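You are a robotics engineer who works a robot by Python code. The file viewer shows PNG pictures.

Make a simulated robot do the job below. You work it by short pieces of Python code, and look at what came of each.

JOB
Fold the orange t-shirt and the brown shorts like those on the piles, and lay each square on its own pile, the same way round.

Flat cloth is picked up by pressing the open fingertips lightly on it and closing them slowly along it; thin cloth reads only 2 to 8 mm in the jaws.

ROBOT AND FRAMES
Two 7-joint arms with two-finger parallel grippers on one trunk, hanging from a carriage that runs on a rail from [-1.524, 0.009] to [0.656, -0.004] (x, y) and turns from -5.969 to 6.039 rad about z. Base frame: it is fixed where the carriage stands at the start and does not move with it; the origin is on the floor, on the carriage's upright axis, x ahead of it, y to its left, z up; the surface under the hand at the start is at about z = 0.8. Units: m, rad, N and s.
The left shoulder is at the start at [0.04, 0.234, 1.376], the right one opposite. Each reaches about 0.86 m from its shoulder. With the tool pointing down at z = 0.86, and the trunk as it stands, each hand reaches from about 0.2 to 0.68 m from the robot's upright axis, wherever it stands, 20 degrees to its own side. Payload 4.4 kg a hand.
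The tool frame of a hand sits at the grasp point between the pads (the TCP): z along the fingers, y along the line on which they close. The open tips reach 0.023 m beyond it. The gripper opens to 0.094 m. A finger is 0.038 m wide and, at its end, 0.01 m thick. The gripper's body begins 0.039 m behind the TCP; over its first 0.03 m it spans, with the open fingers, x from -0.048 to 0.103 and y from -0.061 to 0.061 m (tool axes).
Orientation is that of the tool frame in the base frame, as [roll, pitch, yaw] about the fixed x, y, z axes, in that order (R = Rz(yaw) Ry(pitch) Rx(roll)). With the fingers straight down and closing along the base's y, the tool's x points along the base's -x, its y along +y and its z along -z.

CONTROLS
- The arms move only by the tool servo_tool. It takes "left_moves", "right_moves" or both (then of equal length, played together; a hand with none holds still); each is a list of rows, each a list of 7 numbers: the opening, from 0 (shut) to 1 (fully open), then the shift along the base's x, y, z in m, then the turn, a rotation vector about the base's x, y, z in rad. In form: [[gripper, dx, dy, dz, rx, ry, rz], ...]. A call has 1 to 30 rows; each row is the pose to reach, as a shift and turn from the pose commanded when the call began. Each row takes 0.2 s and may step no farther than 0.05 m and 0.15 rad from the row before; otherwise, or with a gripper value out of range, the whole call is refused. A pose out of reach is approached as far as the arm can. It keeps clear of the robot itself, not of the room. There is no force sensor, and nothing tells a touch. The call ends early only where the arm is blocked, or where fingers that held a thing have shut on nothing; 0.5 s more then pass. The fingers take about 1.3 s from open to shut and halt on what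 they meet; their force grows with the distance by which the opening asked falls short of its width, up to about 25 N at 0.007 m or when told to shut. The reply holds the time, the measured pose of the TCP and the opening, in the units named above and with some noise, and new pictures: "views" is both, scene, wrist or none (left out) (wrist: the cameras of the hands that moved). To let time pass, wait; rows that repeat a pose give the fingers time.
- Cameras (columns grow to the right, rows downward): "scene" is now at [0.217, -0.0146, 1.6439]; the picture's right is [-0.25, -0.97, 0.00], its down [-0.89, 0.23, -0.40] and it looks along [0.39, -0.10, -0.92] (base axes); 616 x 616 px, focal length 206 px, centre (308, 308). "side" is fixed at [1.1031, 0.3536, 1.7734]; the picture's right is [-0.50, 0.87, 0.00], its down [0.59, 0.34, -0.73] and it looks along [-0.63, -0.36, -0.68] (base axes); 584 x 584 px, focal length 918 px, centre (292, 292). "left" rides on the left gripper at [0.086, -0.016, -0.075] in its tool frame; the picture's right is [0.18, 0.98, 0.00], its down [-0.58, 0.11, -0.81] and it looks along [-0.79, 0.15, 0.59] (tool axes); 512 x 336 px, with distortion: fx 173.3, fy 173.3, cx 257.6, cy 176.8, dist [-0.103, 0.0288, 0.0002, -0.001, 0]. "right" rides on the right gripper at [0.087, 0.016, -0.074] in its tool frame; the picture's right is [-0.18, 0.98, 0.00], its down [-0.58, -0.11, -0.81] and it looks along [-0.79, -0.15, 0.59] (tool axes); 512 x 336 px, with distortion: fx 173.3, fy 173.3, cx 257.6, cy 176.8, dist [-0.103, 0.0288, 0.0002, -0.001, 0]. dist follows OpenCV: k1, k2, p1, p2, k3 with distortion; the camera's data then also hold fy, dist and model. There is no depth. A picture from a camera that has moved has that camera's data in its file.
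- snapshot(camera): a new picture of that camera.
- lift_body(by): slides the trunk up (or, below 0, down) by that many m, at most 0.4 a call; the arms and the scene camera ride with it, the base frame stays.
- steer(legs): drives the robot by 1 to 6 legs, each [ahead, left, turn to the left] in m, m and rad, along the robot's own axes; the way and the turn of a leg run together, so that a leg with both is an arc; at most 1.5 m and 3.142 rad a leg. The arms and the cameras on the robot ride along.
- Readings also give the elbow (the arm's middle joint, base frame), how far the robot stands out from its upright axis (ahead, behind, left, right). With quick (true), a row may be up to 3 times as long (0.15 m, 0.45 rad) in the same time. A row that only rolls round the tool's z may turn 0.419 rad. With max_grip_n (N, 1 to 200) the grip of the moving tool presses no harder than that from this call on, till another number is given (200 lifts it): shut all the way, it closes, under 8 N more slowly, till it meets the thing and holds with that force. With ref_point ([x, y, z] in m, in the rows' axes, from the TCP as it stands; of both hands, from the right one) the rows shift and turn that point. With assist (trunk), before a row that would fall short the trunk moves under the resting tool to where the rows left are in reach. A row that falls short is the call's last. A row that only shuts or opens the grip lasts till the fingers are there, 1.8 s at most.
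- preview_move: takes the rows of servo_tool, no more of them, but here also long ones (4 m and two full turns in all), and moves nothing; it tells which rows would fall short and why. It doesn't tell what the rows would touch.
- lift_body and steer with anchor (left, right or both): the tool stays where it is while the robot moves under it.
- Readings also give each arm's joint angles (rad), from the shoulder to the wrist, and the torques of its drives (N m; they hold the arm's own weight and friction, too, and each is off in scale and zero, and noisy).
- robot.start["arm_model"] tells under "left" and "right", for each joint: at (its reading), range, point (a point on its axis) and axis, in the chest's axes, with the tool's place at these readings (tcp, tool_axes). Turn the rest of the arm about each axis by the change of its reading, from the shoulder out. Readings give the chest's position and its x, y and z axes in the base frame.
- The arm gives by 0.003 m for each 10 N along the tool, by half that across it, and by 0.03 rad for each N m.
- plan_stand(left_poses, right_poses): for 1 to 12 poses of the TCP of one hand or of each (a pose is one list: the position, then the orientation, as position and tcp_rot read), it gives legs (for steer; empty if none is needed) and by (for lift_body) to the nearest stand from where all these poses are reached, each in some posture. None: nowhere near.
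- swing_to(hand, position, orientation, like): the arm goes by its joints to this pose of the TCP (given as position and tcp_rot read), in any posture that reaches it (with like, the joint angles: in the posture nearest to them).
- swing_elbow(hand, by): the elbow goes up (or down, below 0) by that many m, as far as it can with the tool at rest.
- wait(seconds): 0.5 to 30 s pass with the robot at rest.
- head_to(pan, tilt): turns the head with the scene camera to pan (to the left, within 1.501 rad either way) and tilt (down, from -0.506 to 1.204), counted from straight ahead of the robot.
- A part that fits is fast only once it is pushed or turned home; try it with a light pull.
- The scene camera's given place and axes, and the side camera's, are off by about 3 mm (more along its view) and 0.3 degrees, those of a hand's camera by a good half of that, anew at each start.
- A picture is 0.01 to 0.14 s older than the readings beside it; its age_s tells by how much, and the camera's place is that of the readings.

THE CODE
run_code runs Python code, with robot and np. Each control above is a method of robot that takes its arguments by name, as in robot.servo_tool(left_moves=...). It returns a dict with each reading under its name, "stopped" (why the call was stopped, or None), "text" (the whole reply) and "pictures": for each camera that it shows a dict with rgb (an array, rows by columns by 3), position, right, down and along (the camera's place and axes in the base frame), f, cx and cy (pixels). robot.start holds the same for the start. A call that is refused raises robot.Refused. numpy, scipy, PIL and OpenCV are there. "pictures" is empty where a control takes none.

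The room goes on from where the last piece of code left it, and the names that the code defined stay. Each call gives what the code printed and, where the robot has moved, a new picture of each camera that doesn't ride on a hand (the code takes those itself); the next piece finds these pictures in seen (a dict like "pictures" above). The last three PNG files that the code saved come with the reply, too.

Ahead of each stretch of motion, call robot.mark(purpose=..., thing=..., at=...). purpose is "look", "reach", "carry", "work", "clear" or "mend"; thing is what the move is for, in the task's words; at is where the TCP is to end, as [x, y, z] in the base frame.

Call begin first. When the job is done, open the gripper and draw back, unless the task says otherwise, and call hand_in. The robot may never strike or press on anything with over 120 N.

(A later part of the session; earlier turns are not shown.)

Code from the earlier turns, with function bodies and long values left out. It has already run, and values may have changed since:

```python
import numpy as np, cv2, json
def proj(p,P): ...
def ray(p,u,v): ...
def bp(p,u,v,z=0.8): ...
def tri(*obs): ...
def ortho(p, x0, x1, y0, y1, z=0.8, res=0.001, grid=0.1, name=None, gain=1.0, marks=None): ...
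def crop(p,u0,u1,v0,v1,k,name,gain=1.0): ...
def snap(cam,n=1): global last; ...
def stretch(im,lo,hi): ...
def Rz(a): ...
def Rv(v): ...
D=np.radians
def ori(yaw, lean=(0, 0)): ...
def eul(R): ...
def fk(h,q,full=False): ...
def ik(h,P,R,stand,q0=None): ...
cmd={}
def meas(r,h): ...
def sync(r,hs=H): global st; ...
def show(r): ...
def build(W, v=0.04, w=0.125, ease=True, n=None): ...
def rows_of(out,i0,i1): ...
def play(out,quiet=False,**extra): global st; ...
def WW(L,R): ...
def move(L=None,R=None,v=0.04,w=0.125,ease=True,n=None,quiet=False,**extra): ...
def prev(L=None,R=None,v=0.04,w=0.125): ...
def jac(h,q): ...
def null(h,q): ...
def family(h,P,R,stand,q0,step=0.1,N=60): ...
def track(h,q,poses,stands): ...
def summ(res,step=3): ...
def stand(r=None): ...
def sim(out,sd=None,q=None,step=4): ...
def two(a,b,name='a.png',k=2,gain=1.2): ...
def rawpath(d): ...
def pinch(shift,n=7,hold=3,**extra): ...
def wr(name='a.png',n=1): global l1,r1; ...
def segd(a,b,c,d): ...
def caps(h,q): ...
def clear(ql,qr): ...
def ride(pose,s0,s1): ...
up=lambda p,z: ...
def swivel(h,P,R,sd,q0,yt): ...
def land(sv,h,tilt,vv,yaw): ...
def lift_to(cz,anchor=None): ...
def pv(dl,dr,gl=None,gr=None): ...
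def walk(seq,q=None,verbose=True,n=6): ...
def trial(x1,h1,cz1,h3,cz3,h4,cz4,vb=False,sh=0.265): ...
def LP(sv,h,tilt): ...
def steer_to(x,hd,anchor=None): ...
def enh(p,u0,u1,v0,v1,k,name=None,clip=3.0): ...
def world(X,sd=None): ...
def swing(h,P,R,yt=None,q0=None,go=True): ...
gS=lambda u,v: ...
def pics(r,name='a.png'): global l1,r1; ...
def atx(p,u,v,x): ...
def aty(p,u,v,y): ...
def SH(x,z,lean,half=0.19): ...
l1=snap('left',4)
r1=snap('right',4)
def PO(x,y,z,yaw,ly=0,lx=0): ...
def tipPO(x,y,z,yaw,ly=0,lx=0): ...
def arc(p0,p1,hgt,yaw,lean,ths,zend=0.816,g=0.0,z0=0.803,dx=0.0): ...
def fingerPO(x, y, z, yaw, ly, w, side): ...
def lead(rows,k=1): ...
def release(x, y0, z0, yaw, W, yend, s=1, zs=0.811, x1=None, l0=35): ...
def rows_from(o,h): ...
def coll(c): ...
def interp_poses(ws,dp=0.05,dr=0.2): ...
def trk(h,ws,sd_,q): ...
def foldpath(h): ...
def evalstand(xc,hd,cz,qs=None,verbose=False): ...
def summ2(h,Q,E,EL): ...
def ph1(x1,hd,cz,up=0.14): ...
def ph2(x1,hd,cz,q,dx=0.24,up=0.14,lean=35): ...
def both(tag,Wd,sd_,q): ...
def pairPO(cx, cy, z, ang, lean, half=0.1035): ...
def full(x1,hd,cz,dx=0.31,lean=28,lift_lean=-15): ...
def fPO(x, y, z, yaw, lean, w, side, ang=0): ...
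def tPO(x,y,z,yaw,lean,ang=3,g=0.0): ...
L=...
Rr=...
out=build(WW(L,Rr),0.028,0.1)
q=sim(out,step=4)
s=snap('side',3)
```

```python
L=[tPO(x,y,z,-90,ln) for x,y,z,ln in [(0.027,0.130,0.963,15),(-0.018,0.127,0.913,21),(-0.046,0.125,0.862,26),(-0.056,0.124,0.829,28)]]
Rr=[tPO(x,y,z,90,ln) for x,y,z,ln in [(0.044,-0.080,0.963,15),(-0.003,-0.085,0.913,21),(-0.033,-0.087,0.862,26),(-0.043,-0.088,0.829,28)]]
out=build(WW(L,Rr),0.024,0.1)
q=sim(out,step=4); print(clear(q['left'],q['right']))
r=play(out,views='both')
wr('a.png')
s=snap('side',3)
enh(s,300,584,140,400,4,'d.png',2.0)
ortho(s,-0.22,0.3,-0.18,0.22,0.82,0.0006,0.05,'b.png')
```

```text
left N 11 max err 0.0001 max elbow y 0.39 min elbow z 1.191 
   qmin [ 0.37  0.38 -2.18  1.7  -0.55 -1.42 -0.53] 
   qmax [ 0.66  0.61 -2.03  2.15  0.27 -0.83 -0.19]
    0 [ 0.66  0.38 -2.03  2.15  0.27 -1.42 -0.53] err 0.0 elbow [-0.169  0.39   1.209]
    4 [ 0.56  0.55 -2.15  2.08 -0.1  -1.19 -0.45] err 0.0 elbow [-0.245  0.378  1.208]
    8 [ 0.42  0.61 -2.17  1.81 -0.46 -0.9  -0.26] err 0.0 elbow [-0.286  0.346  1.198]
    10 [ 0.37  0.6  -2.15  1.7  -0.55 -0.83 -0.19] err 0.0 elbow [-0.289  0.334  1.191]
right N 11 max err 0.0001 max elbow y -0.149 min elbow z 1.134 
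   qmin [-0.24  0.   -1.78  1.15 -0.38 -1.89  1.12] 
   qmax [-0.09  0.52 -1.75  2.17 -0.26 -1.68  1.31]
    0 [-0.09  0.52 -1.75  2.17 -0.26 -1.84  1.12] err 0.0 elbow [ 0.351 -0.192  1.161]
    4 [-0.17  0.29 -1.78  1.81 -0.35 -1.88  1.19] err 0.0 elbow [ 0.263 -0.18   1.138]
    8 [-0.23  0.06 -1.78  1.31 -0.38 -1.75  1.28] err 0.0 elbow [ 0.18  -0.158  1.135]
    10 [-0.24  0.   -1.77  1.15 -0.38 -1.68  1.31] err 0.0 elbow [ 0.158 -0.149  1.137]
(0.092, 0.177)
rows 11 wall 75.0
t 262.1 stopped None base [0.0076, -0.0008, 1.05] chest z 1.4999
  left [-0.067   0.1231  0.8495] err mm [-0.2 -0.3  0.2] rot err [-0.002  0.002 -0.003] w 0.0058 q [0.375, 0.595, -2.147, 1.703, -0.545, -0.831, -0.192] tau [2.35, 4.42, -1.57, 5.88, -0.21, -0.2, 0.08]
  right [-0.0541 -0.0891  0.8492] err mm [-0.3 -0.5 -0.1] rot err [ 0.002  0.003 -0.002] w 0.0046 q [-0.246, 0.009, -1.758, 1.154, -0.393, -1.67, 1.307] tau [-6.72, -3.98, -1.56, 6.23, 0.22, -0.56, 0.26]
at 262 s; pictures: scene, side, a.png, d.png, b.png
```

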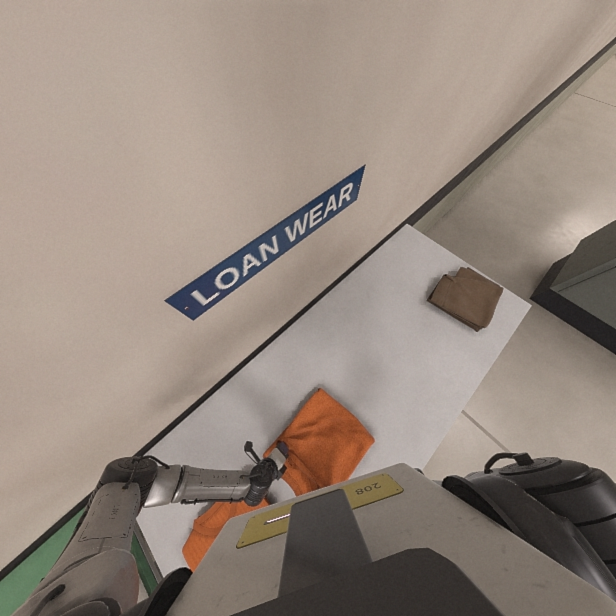

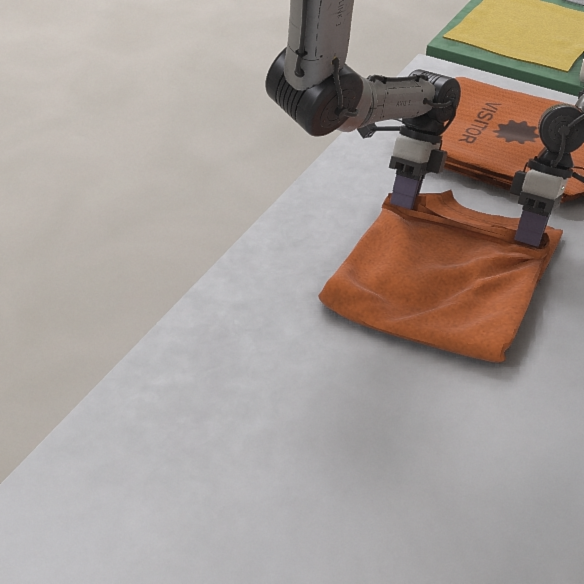

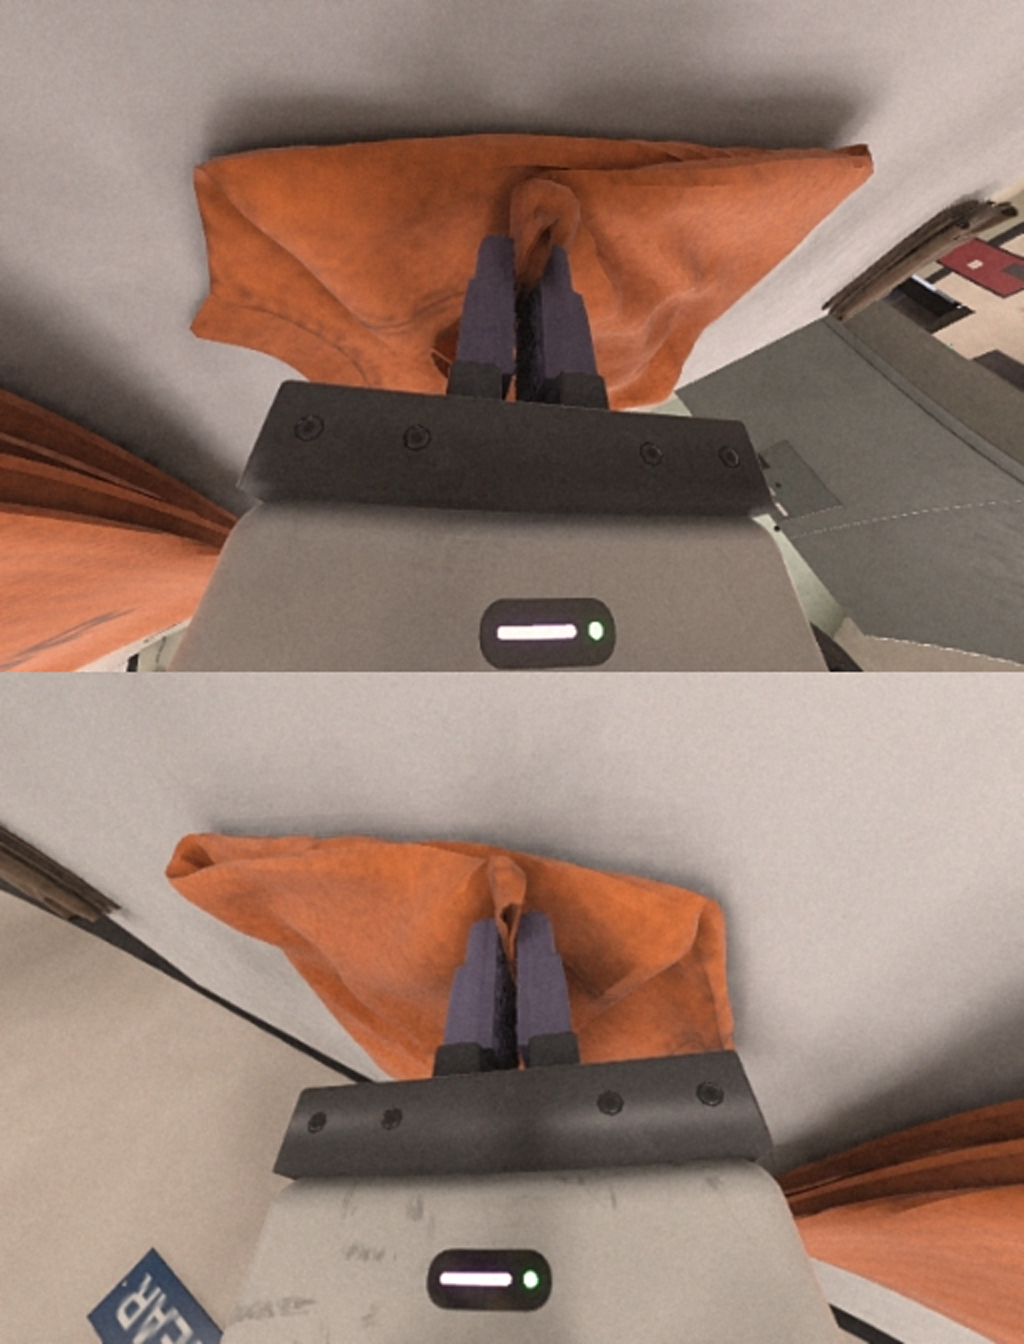

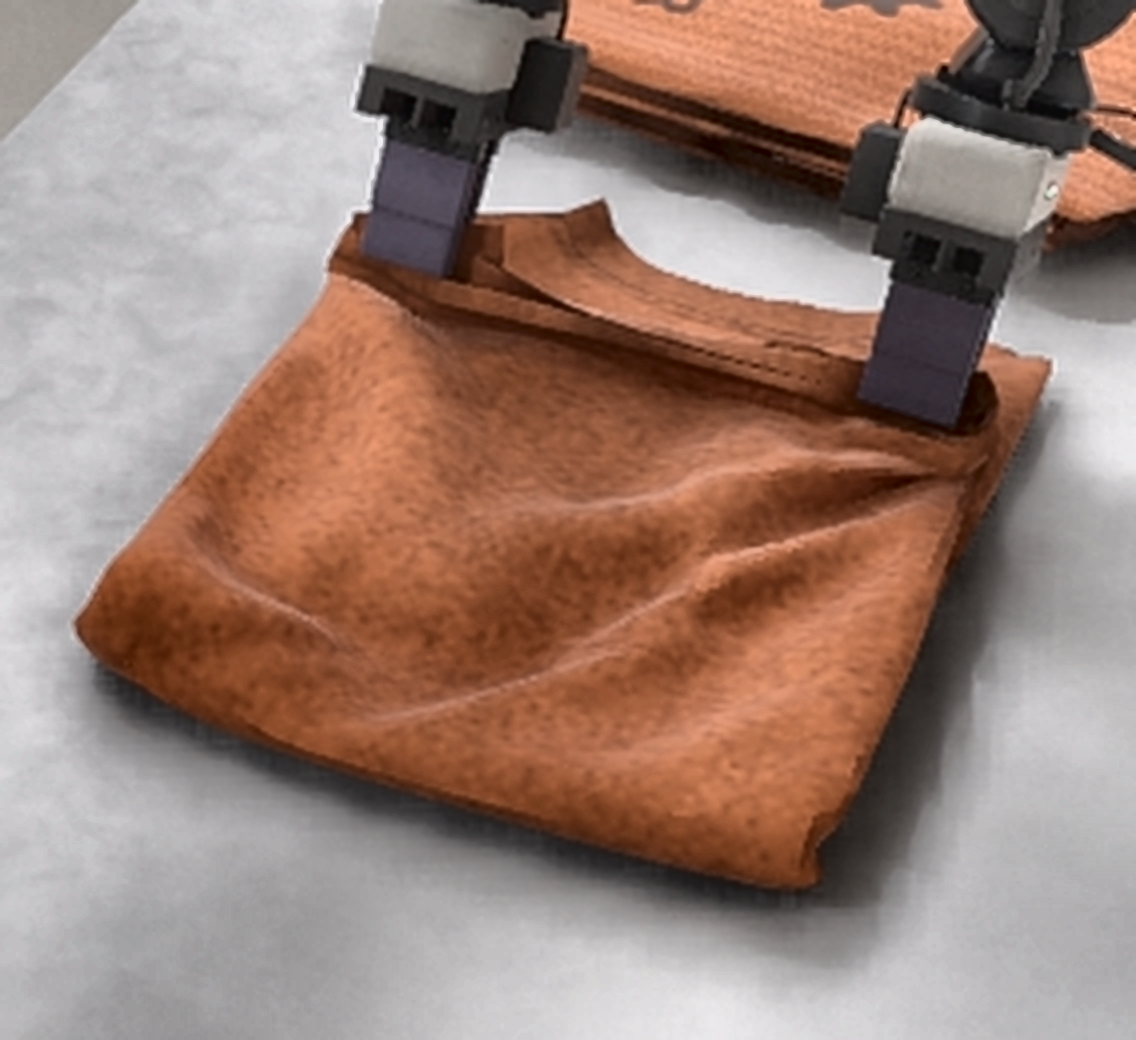

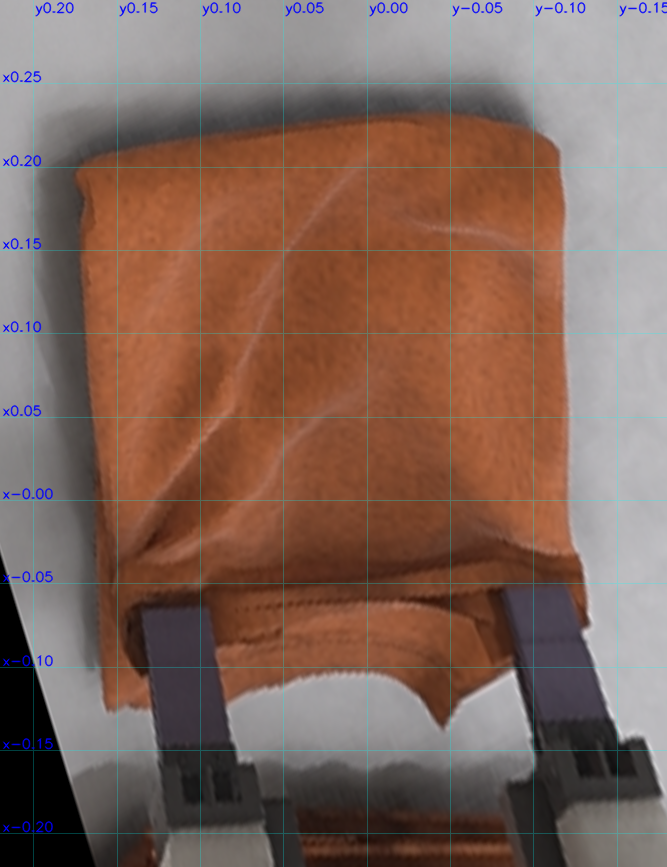

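```python
robot.mark(purpose='clear',thing='orange t-shirt: let go of the hem',at=[-0.085,0.122,0.875])
def rel2(x0,y,yaw):
    rows=[]
    for w,ln,dx,z in [(0.006,28,0.0,0.8265),(0.016,26,-0.001,0.824),(0.028,21,-0.003,0.822),(0.034,15,-0.005,0.821),(0.034,9,-0.012,0.821),(0.034,5,-0.026,0.822),(0.034,3,-0.042,0.823),(0.034,1,-0.056,0.826),(0.040,0,-0.062,0.838),(0.050,0,-0.060,0.852),(0.060,0,-0.055,0.858)]:
        rows.append(fPO(x0-0.003+dx,y,z,yaw,ln,w,-1,3))
    return lead(rows)
L=rel2(-0.056,0.124,-90); Rr=rel2(-0.043,-0.088,90)
out=rawpath({'left':L,'right':Rr})
q=sim(out,step=5); print(clear(q['left'],q['right']))
r=play(out,views='both')
wr('a.png',2)
s=snap('side',3)
enh(s,300,584,140,400,4,'d.png',2.0)
ortho(s,-0.22,0.3,-0.18,0.22,0.815,0.0006,0.05,'b.png')
```

```text
left N 11 max err 0.0003 max elbow y 0.369 min elbow z 1.187 
   qmin [ 0.37  0.48 -2.24  1.7  -0.55 -1.17 -0.49] 
   qmax [ 0.54  0.6  -2.15  1.87  0.16 -0.83 -0.19]
    0 [ 0.37  0.6  -2.15  1.7  -0.55 -0.83 -0.19] err 0.0 elbow [-0.289  0.333  1.191]
    5 [ 0.5   0.48 -2.22  1.74  0.07 -1.04 -0.46] err 0.0 elbow [-0.232  0.353  1.188]
    10 [ 0.54  0.51 -2.23  1.87  0.16 -1.17 -0.49] err 0.0 elbow [-0.237  0.369  1.2  ]
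right N 11 max err 0.0002 max elbow y -0.151 min elbow z 1.133 
   qmin [-0.25  0.   -1.76  1.14 -0.39 -1.67  1.22] 
   qmax [-0.19  0.2  -1.74  1.54 -0.23 -1.3   1.31]
    0 [-0.25  0.   -1.76  1.14 -0.39 -1.67  1.31] err 0.0 elbow [ 0.156 -0.151  1.138]
    5 [-0.19  0.17 -1.74  1.4  -0.26 -1.35  1.25] err 0.0 elbow [ 0.221 -0.164  1.133]
    10 [-0.19  0.2  -1.75  1.54 -0.23 -1.38  1.22] err 0.0 elbow [ 0.231 -0.171  1.135]
(0.092, 0.205)
rows 11 wall 47.4
t 265.1 stopped None base [0.0076, -0.0008, 1.05] chest z 1.4997
  left [-0.0846  0.1252  0.8815] err mm [-0.6 -0.4  0.5] rot err [ 0.002 -0.    -0.003] w 0.0602 q [0.496, 0.536, -2.164, 1.874, 0.155, -1.182, -0.553] tau [3.7, 2.19, -0.44, 6.07, -0.02, -0.19, 0.07]
  right [-0.0713 -0.0867  0.8807] err mm [-0.3 -0.3 -0.3] rot err [ 0.002 -0.    -0.002] w 0.0602 q [-0.192, 0.204, -1.752, 1.541, -0.23, -1.379, 1.225] tau [-5.81, -2.12, -1.61, 7.59, 0.18, -0.06, 0.29]
at 265 s; pictures: scene, side, a.png, d.png, b.png
```

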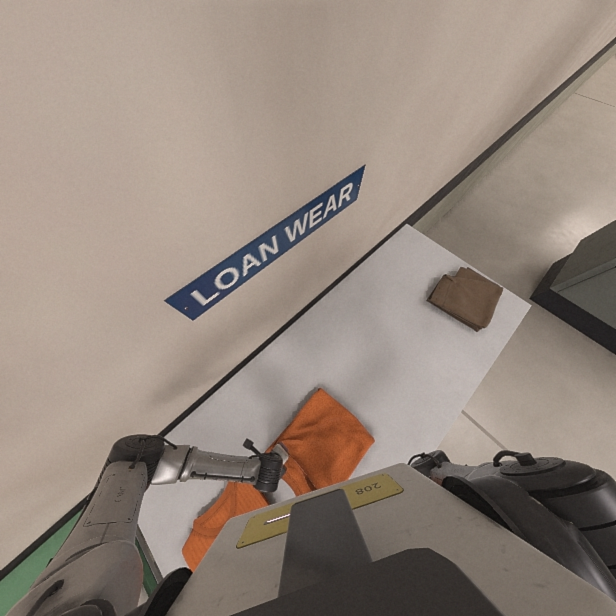

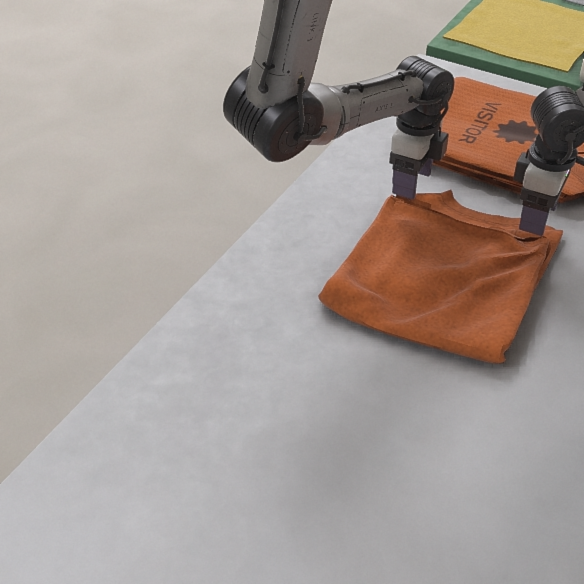

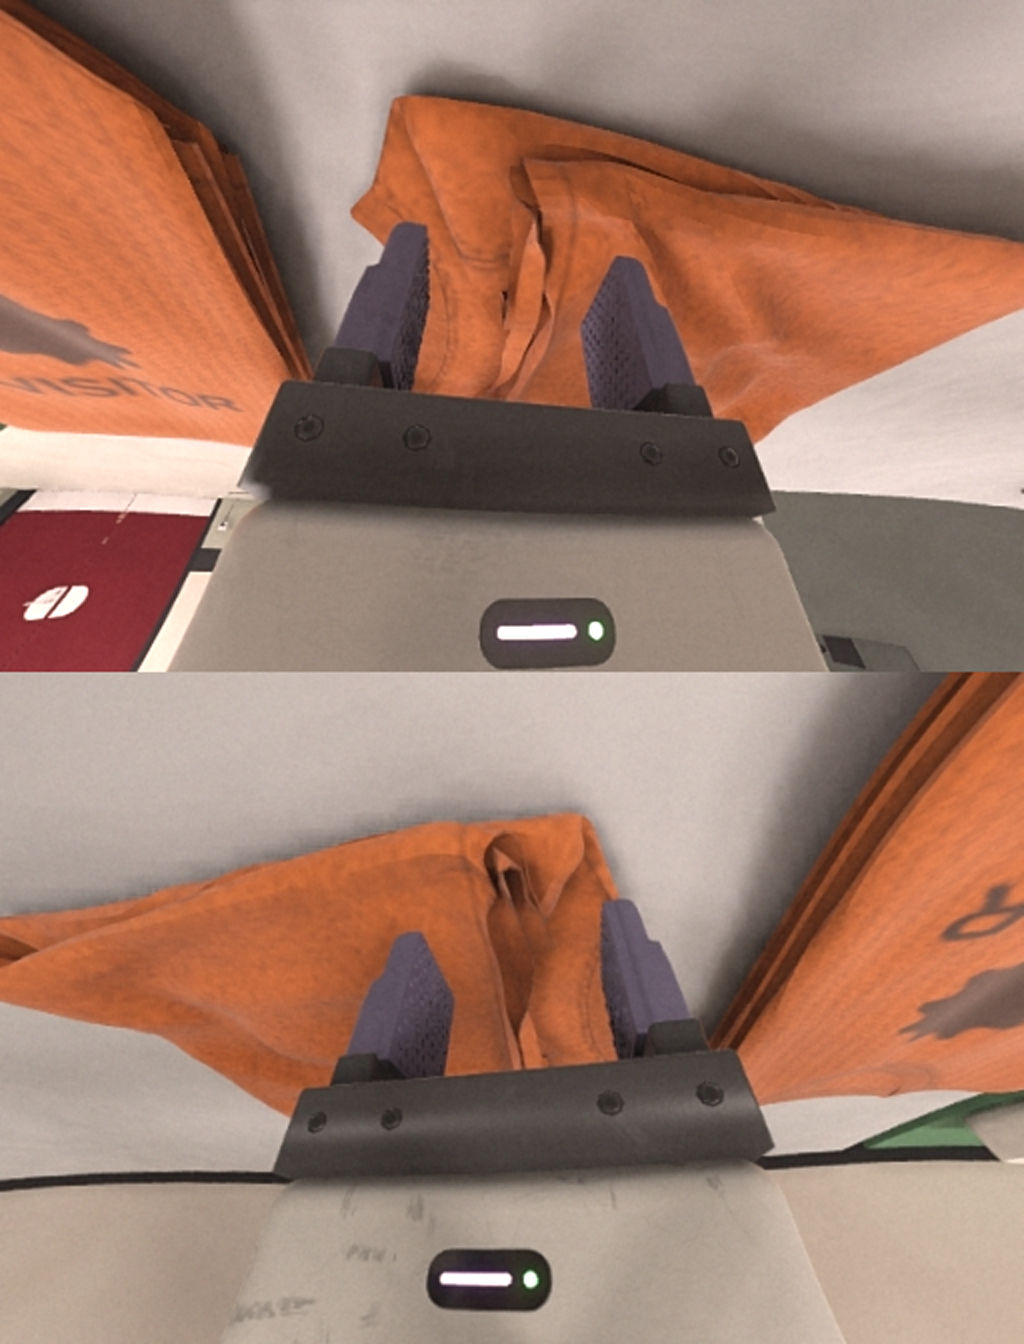

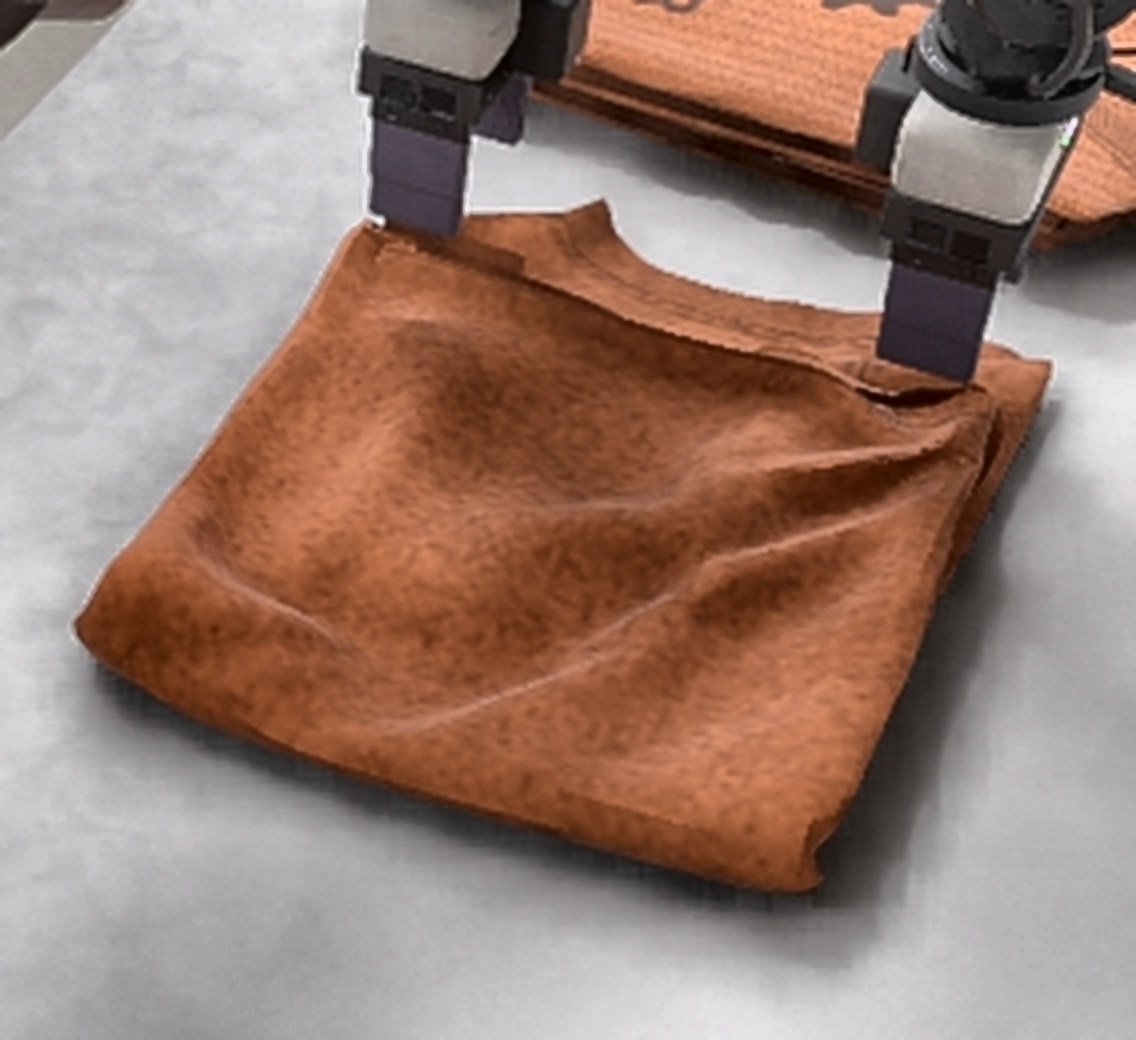

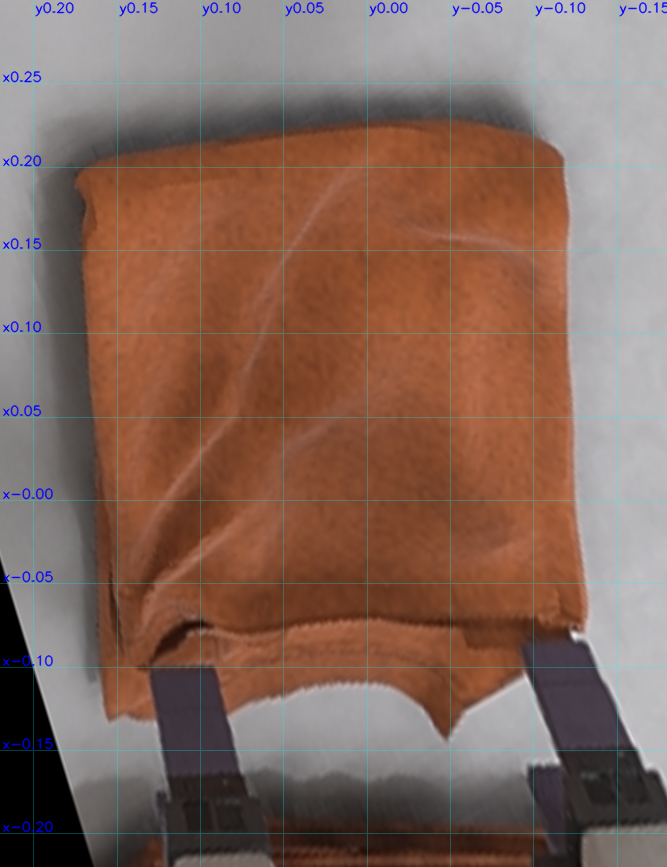

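```python
wr('a.png',3)
ortho(l1,-0.17,0.02,0.02,0.2,0.82,0.00025,0.02,'b.png')
ortho(r1,-0.17,0.02,-0.16,0.02,0.82,0.00025,0.02,'c.png')
from PIL import Image
A=enh(l1,165,350,35,205,5,'e1.png',2.0); B=enh(r1,185,330,55,205,5,'e2.png',2.0)
i1=Image.open('e1.png'); i2=Image.open('e2.png')
im=Image.new('RGB',(i1.width+i2.width,max(i1.height,i2.height))); im.paste(i1,(0,0)); im.paste(i2,(i1.width,0))
ortho(l1,-0.17,0.02,0.02,0.2,0.82,0.00025,0.02,'b.png')
ortho(r1,-0.17,0.02,-0.16,0.02,0.82,0.00025,0.02,'c.png')
im.save('e.png')
print(tri((l1,263,81),(s,300+995/4,140+402/4)))
```

```text
(array([-0.08710935,  0.1483744 ,  0.82033596]), [0.0037148189456310396, 0.0037148189456310396])
at 265 s; pictures: b.png, c.png, e.png
```

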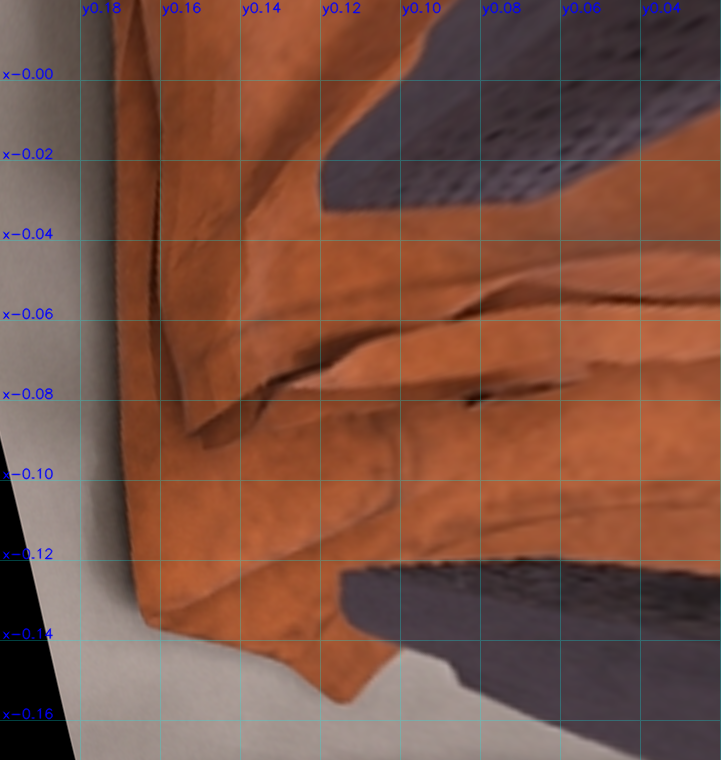

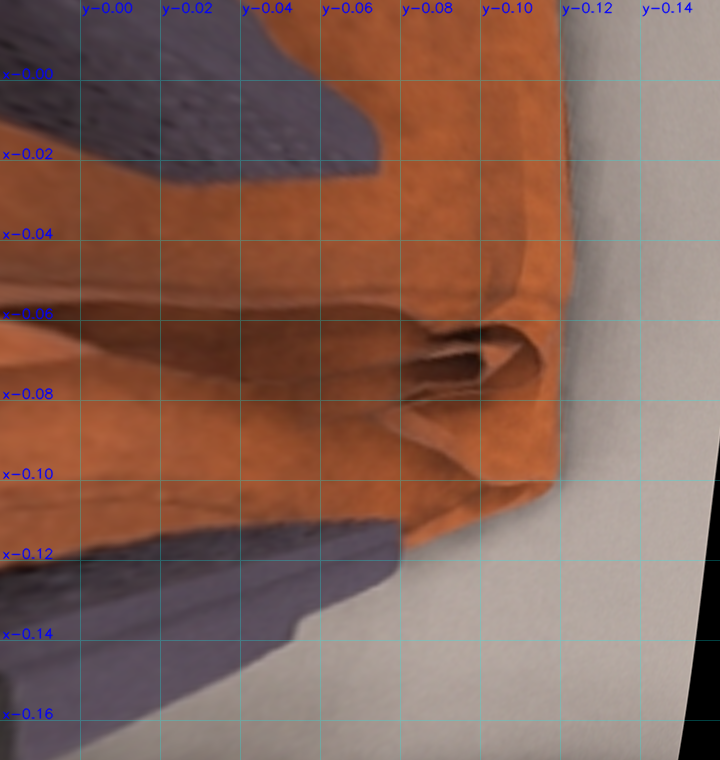

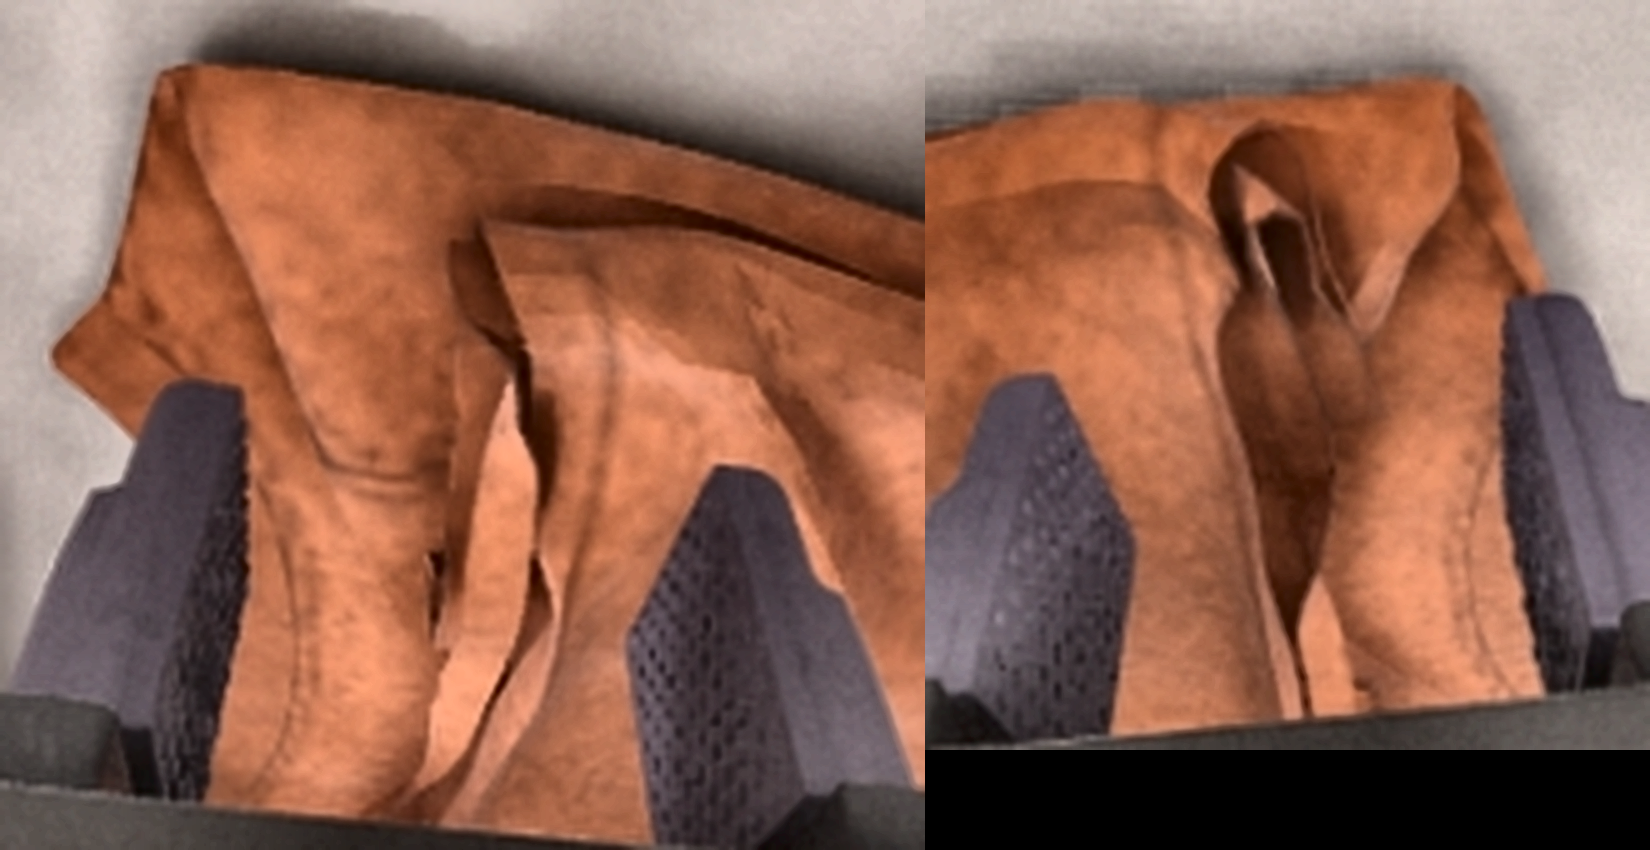

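```python
robot.mark(purpose='reach',thing='orange t-shirt: open end, all layers',at=[-0.068,0.123,0.828])
L=[fPO(-0.036,0.125,0.838,-90,4,0.062,1,3),fPO(-0.035,0.125,0.8075,-90,5,0.062,1,3)]
Rr=[fPO(-0.024,-0.083,0.838,90,4,0.062,1,3),fPO(-0.023,-0.083,0.8075,90,5,0.062,1,3)]
r=move(L,Rr,v=[0.015,0.012],views='wrist')
wr('a.png')
```

```text
rows 6 wall 23.5
t 267.1 stopped None base [0.0076, -0.0008, 1.05] chest z 1.4996
  left [-0.0681  0.123   0.8303] err mm [-0.3 -0.3  2.6] rot err [-0.003  0.005 -0.003] w 0.0614 q [0.435, 0.475, -2.14, 1.669, 0.072, -1.007, -0.531] tau [3.1, 2.78, -0.52, 3.94, -0.07, 0.07, 0.09]
  right [-0.0565 -0.0847  0.8299] err mm [-0.7  0.   2.2] rot err [-0.002  0.007  0.   ] w 0.0604 q [-0.178, 0.154, -1.745, 1.335, -0.239, -1.297, 1.255] tau [-4.75, -1.39, -0.81, 5.5, 0.28, 0.22, 0.32]
at 267 s; pictures: scene, side, a.png
```

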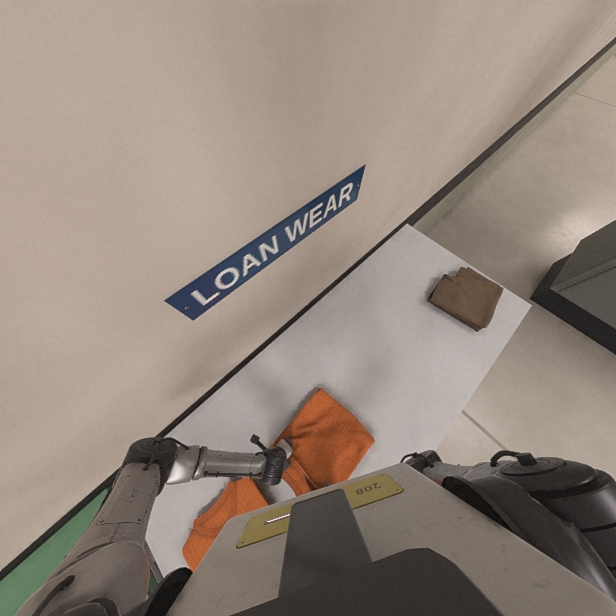

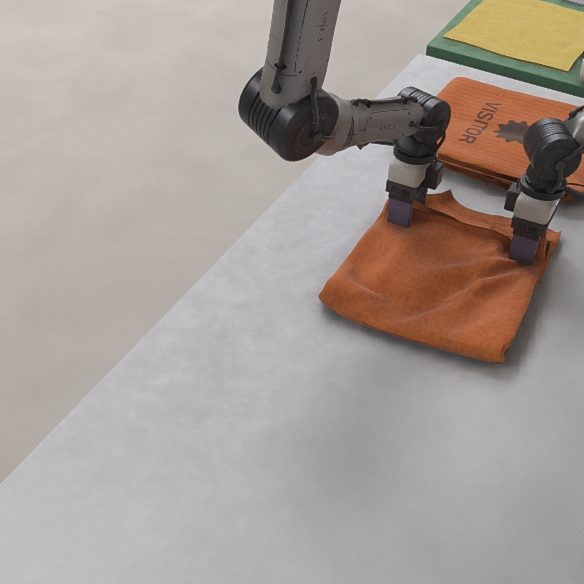

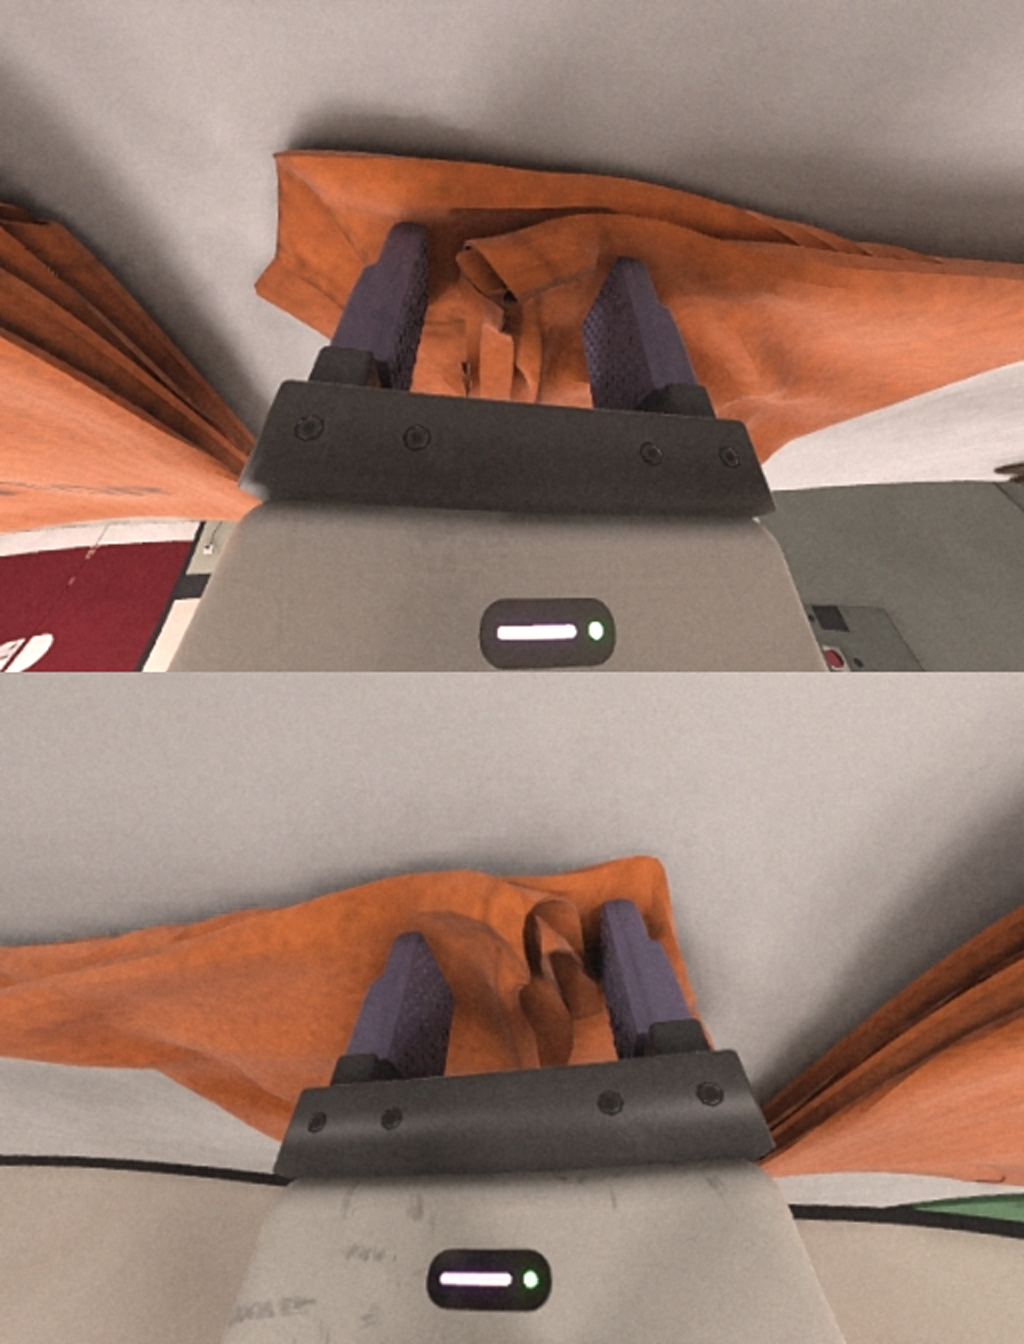

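```python
robot.mark(purpose='work',thing='orange t-shirt: pinch the open end',at=[-0.046,0.124,0.829])
r=pinch({'left':[0.021,0.001,0.0012],'right':[0.021,0.001,0.0012]},n=9,hold=3,views='wrist')
wr('a.png')
```

```text
rows 12 wall 68.3
t 269.8 stopped None base [0.0076, -0.0008, 1.05] chest z 1.4994
  left [-0.0478  0.1217  0.8324] err mm [-1.  -2.6  3.5] rot err [-0.002 -0.005 -0.   ] w 0.0128 q [0.454, 0.435, -2.14, 1.662, 0.099, -1.021, -0.527] tau [5.13, 3.02, 0.63, 1.93, -0.31, -0.38, 0.04]
  right [-0.0382 -0.0832  0.8321] err mm [-3.4  0.5  3.2] rot err [-0.002  0.006 -0.007] w 0.0092 q [-0.166, 0.201, -1.731, 1.393, -0.234, -1.306, 1.243] tau [-4.57, 1.78, -1.16, 4.26, 0.55, -0.34, 0.26]
at 270 s; pictures: scene, side, a.png
```

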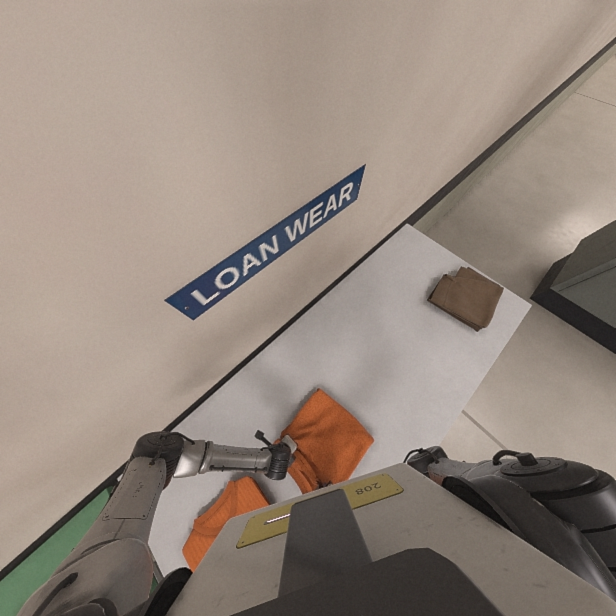

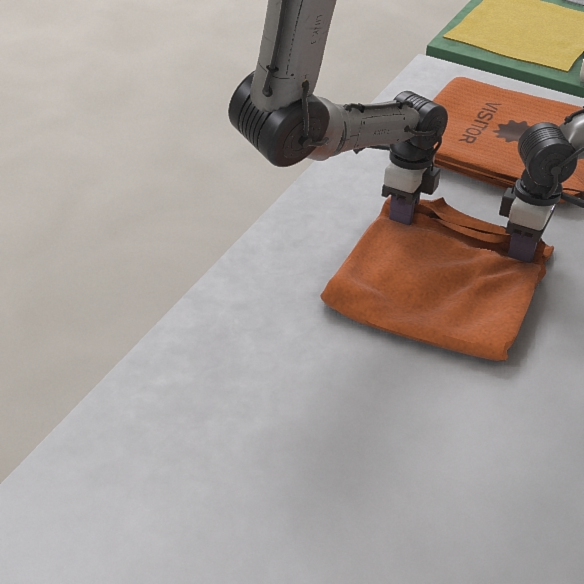

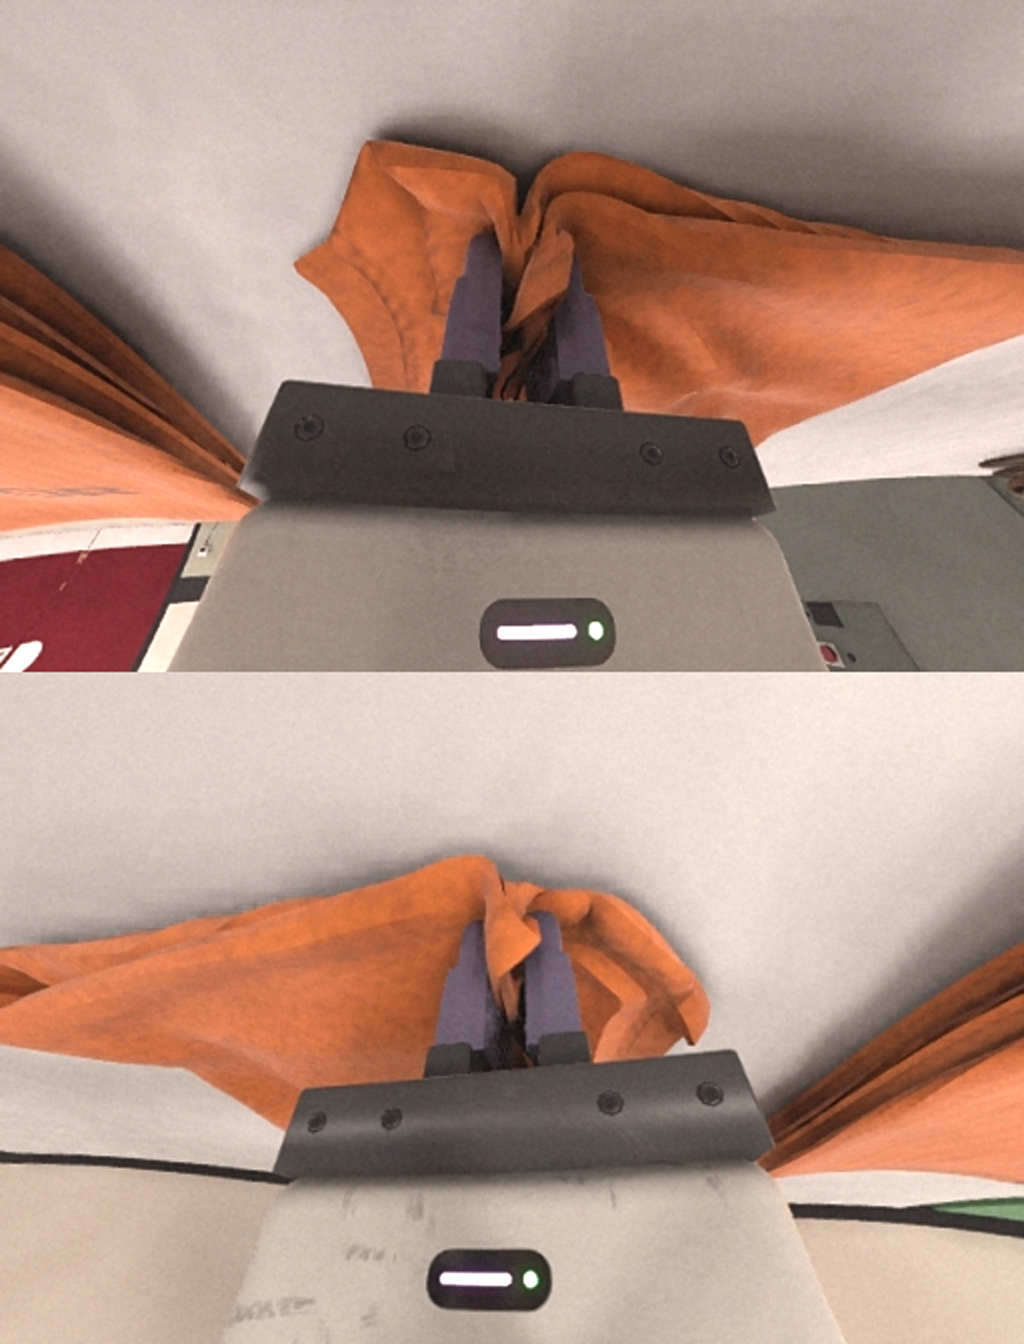

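```python
robot.mark(purpose='carry',thing='orange t-shirt to its pile',at=[-0.35,0.06,0.88])
L=[tPO(x,y,z,-90,ln) for x,y,z,ln in [(-0.044,0.1245,0.83,4),(-0.028,0.125,0.89,-1),(-0.002,0.126,0.955,-7),(0.02,0.127,1.0,-12)]]
Rr=[tPO(x,y,z,90,ln) for x,y,z,ln in [(-0.033,-0.0845,0.83,4),(-0.017,-0.085,0.89,-1),(0.009,-0.084,0.955,-7),(0.031,-0.083,1.0,-12)]]
out=build(WW(L,Rr),0.024,0.1)
q=sim(out,step=4); print(clear(q['left'],q['right']))
r=play(out,views='wrist')
wr('a.png')
```

```text
left N 11 max err 0.0003 max elbow y 0.385 min elbow z 1.179 
   qmin [ 0.46  0.31 -2.14  1.69  0.12 -1.69 -0.58] 
   qmax [ 0.67  0.46 -1.96  2.13  0.68 -1.04 -0.53]
    0 [ 0.46  0.44 -2.14  1.69  0.12 -1.04 -0.53] err 0.0 elbow [-0.224  0.342  1.179]
    4 [ 0.57  0.44 -2.11  1.95  0.32 -1.33 -0.58] err 0.0 elbow [-0.206  0.37   1.195]
    8 [ 0.65  0.35 -2.    2.11  0.6  -1.61 -0.57] err 0.0 elbow [-0.16   0.384  1.204]
    10 [ 0.67  0.31 -1.96  2.13  0.68 -1.69 -0.56] err 0.0 elbow [-0.144  0.385  1.207]
right N 11 max err 0.0003 max elbow y -0.164 min elbow z 1.133 
   qmin [-0.17  0.21 -1.74  1.42 -0.24 -1.5   1.12] 
   qmax [-0.09  0.59 -1.74  2.26 -0.09 -1.32  1.24]
    0 [-0.17  0.21 -1.74  1.42 -0.24 -1.32  1.24] err 0.0 elbow [ 0.241 -0.164  1.133]
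    4 [-0.15  0.37 -1.74  1.82 -0.2  -1.45  1.18] err 0.0 elbow [ 0.296 -0.185  1.144]
    8 [-0.11  0.54 -1.74  2.17 -0.12 -1.5   1.13] err 0.0 elbow [ 0.355 -0.201  1.165]
    10 [-0.09  0.59 -1.74  2.26 -0.09 -1.5   1.12] err 0.0 elbow [ 0.372 -0.204  1.173]
(0.09, 0.118)
rows 11 wall 64.2
t 272.5 stopped None base [0.0076, -0.0008, 1.05] chest z 1.4994
  left [0.0243 0.1265 1.0223] err mm [-0.5 -0.8 -0.2] rot err [ 0.002 -0.002  0.002] w 0.0114 q [0.675, 0.311, -1.962, 2.129, 0.684, -1.688, -0.555] tau [7.65, -2.48, 1.93, 5.51, 0.02, -0.46, 0.06]
  right [ 0.0358 -0.0833  1.0229] err mm [ 0.  -0.6  0.4] rot err [ 0.002  0.    -0.006] w 0.0085 q [-0.082, 0.597, -1.747, 2.267, -0.094, -1.497, 1.133] tau [-2.86, 4.28, -1.45, 7.63, 0.51, 0.25, 0.35]
at 272 s; pictures: scene, side, a.png
```

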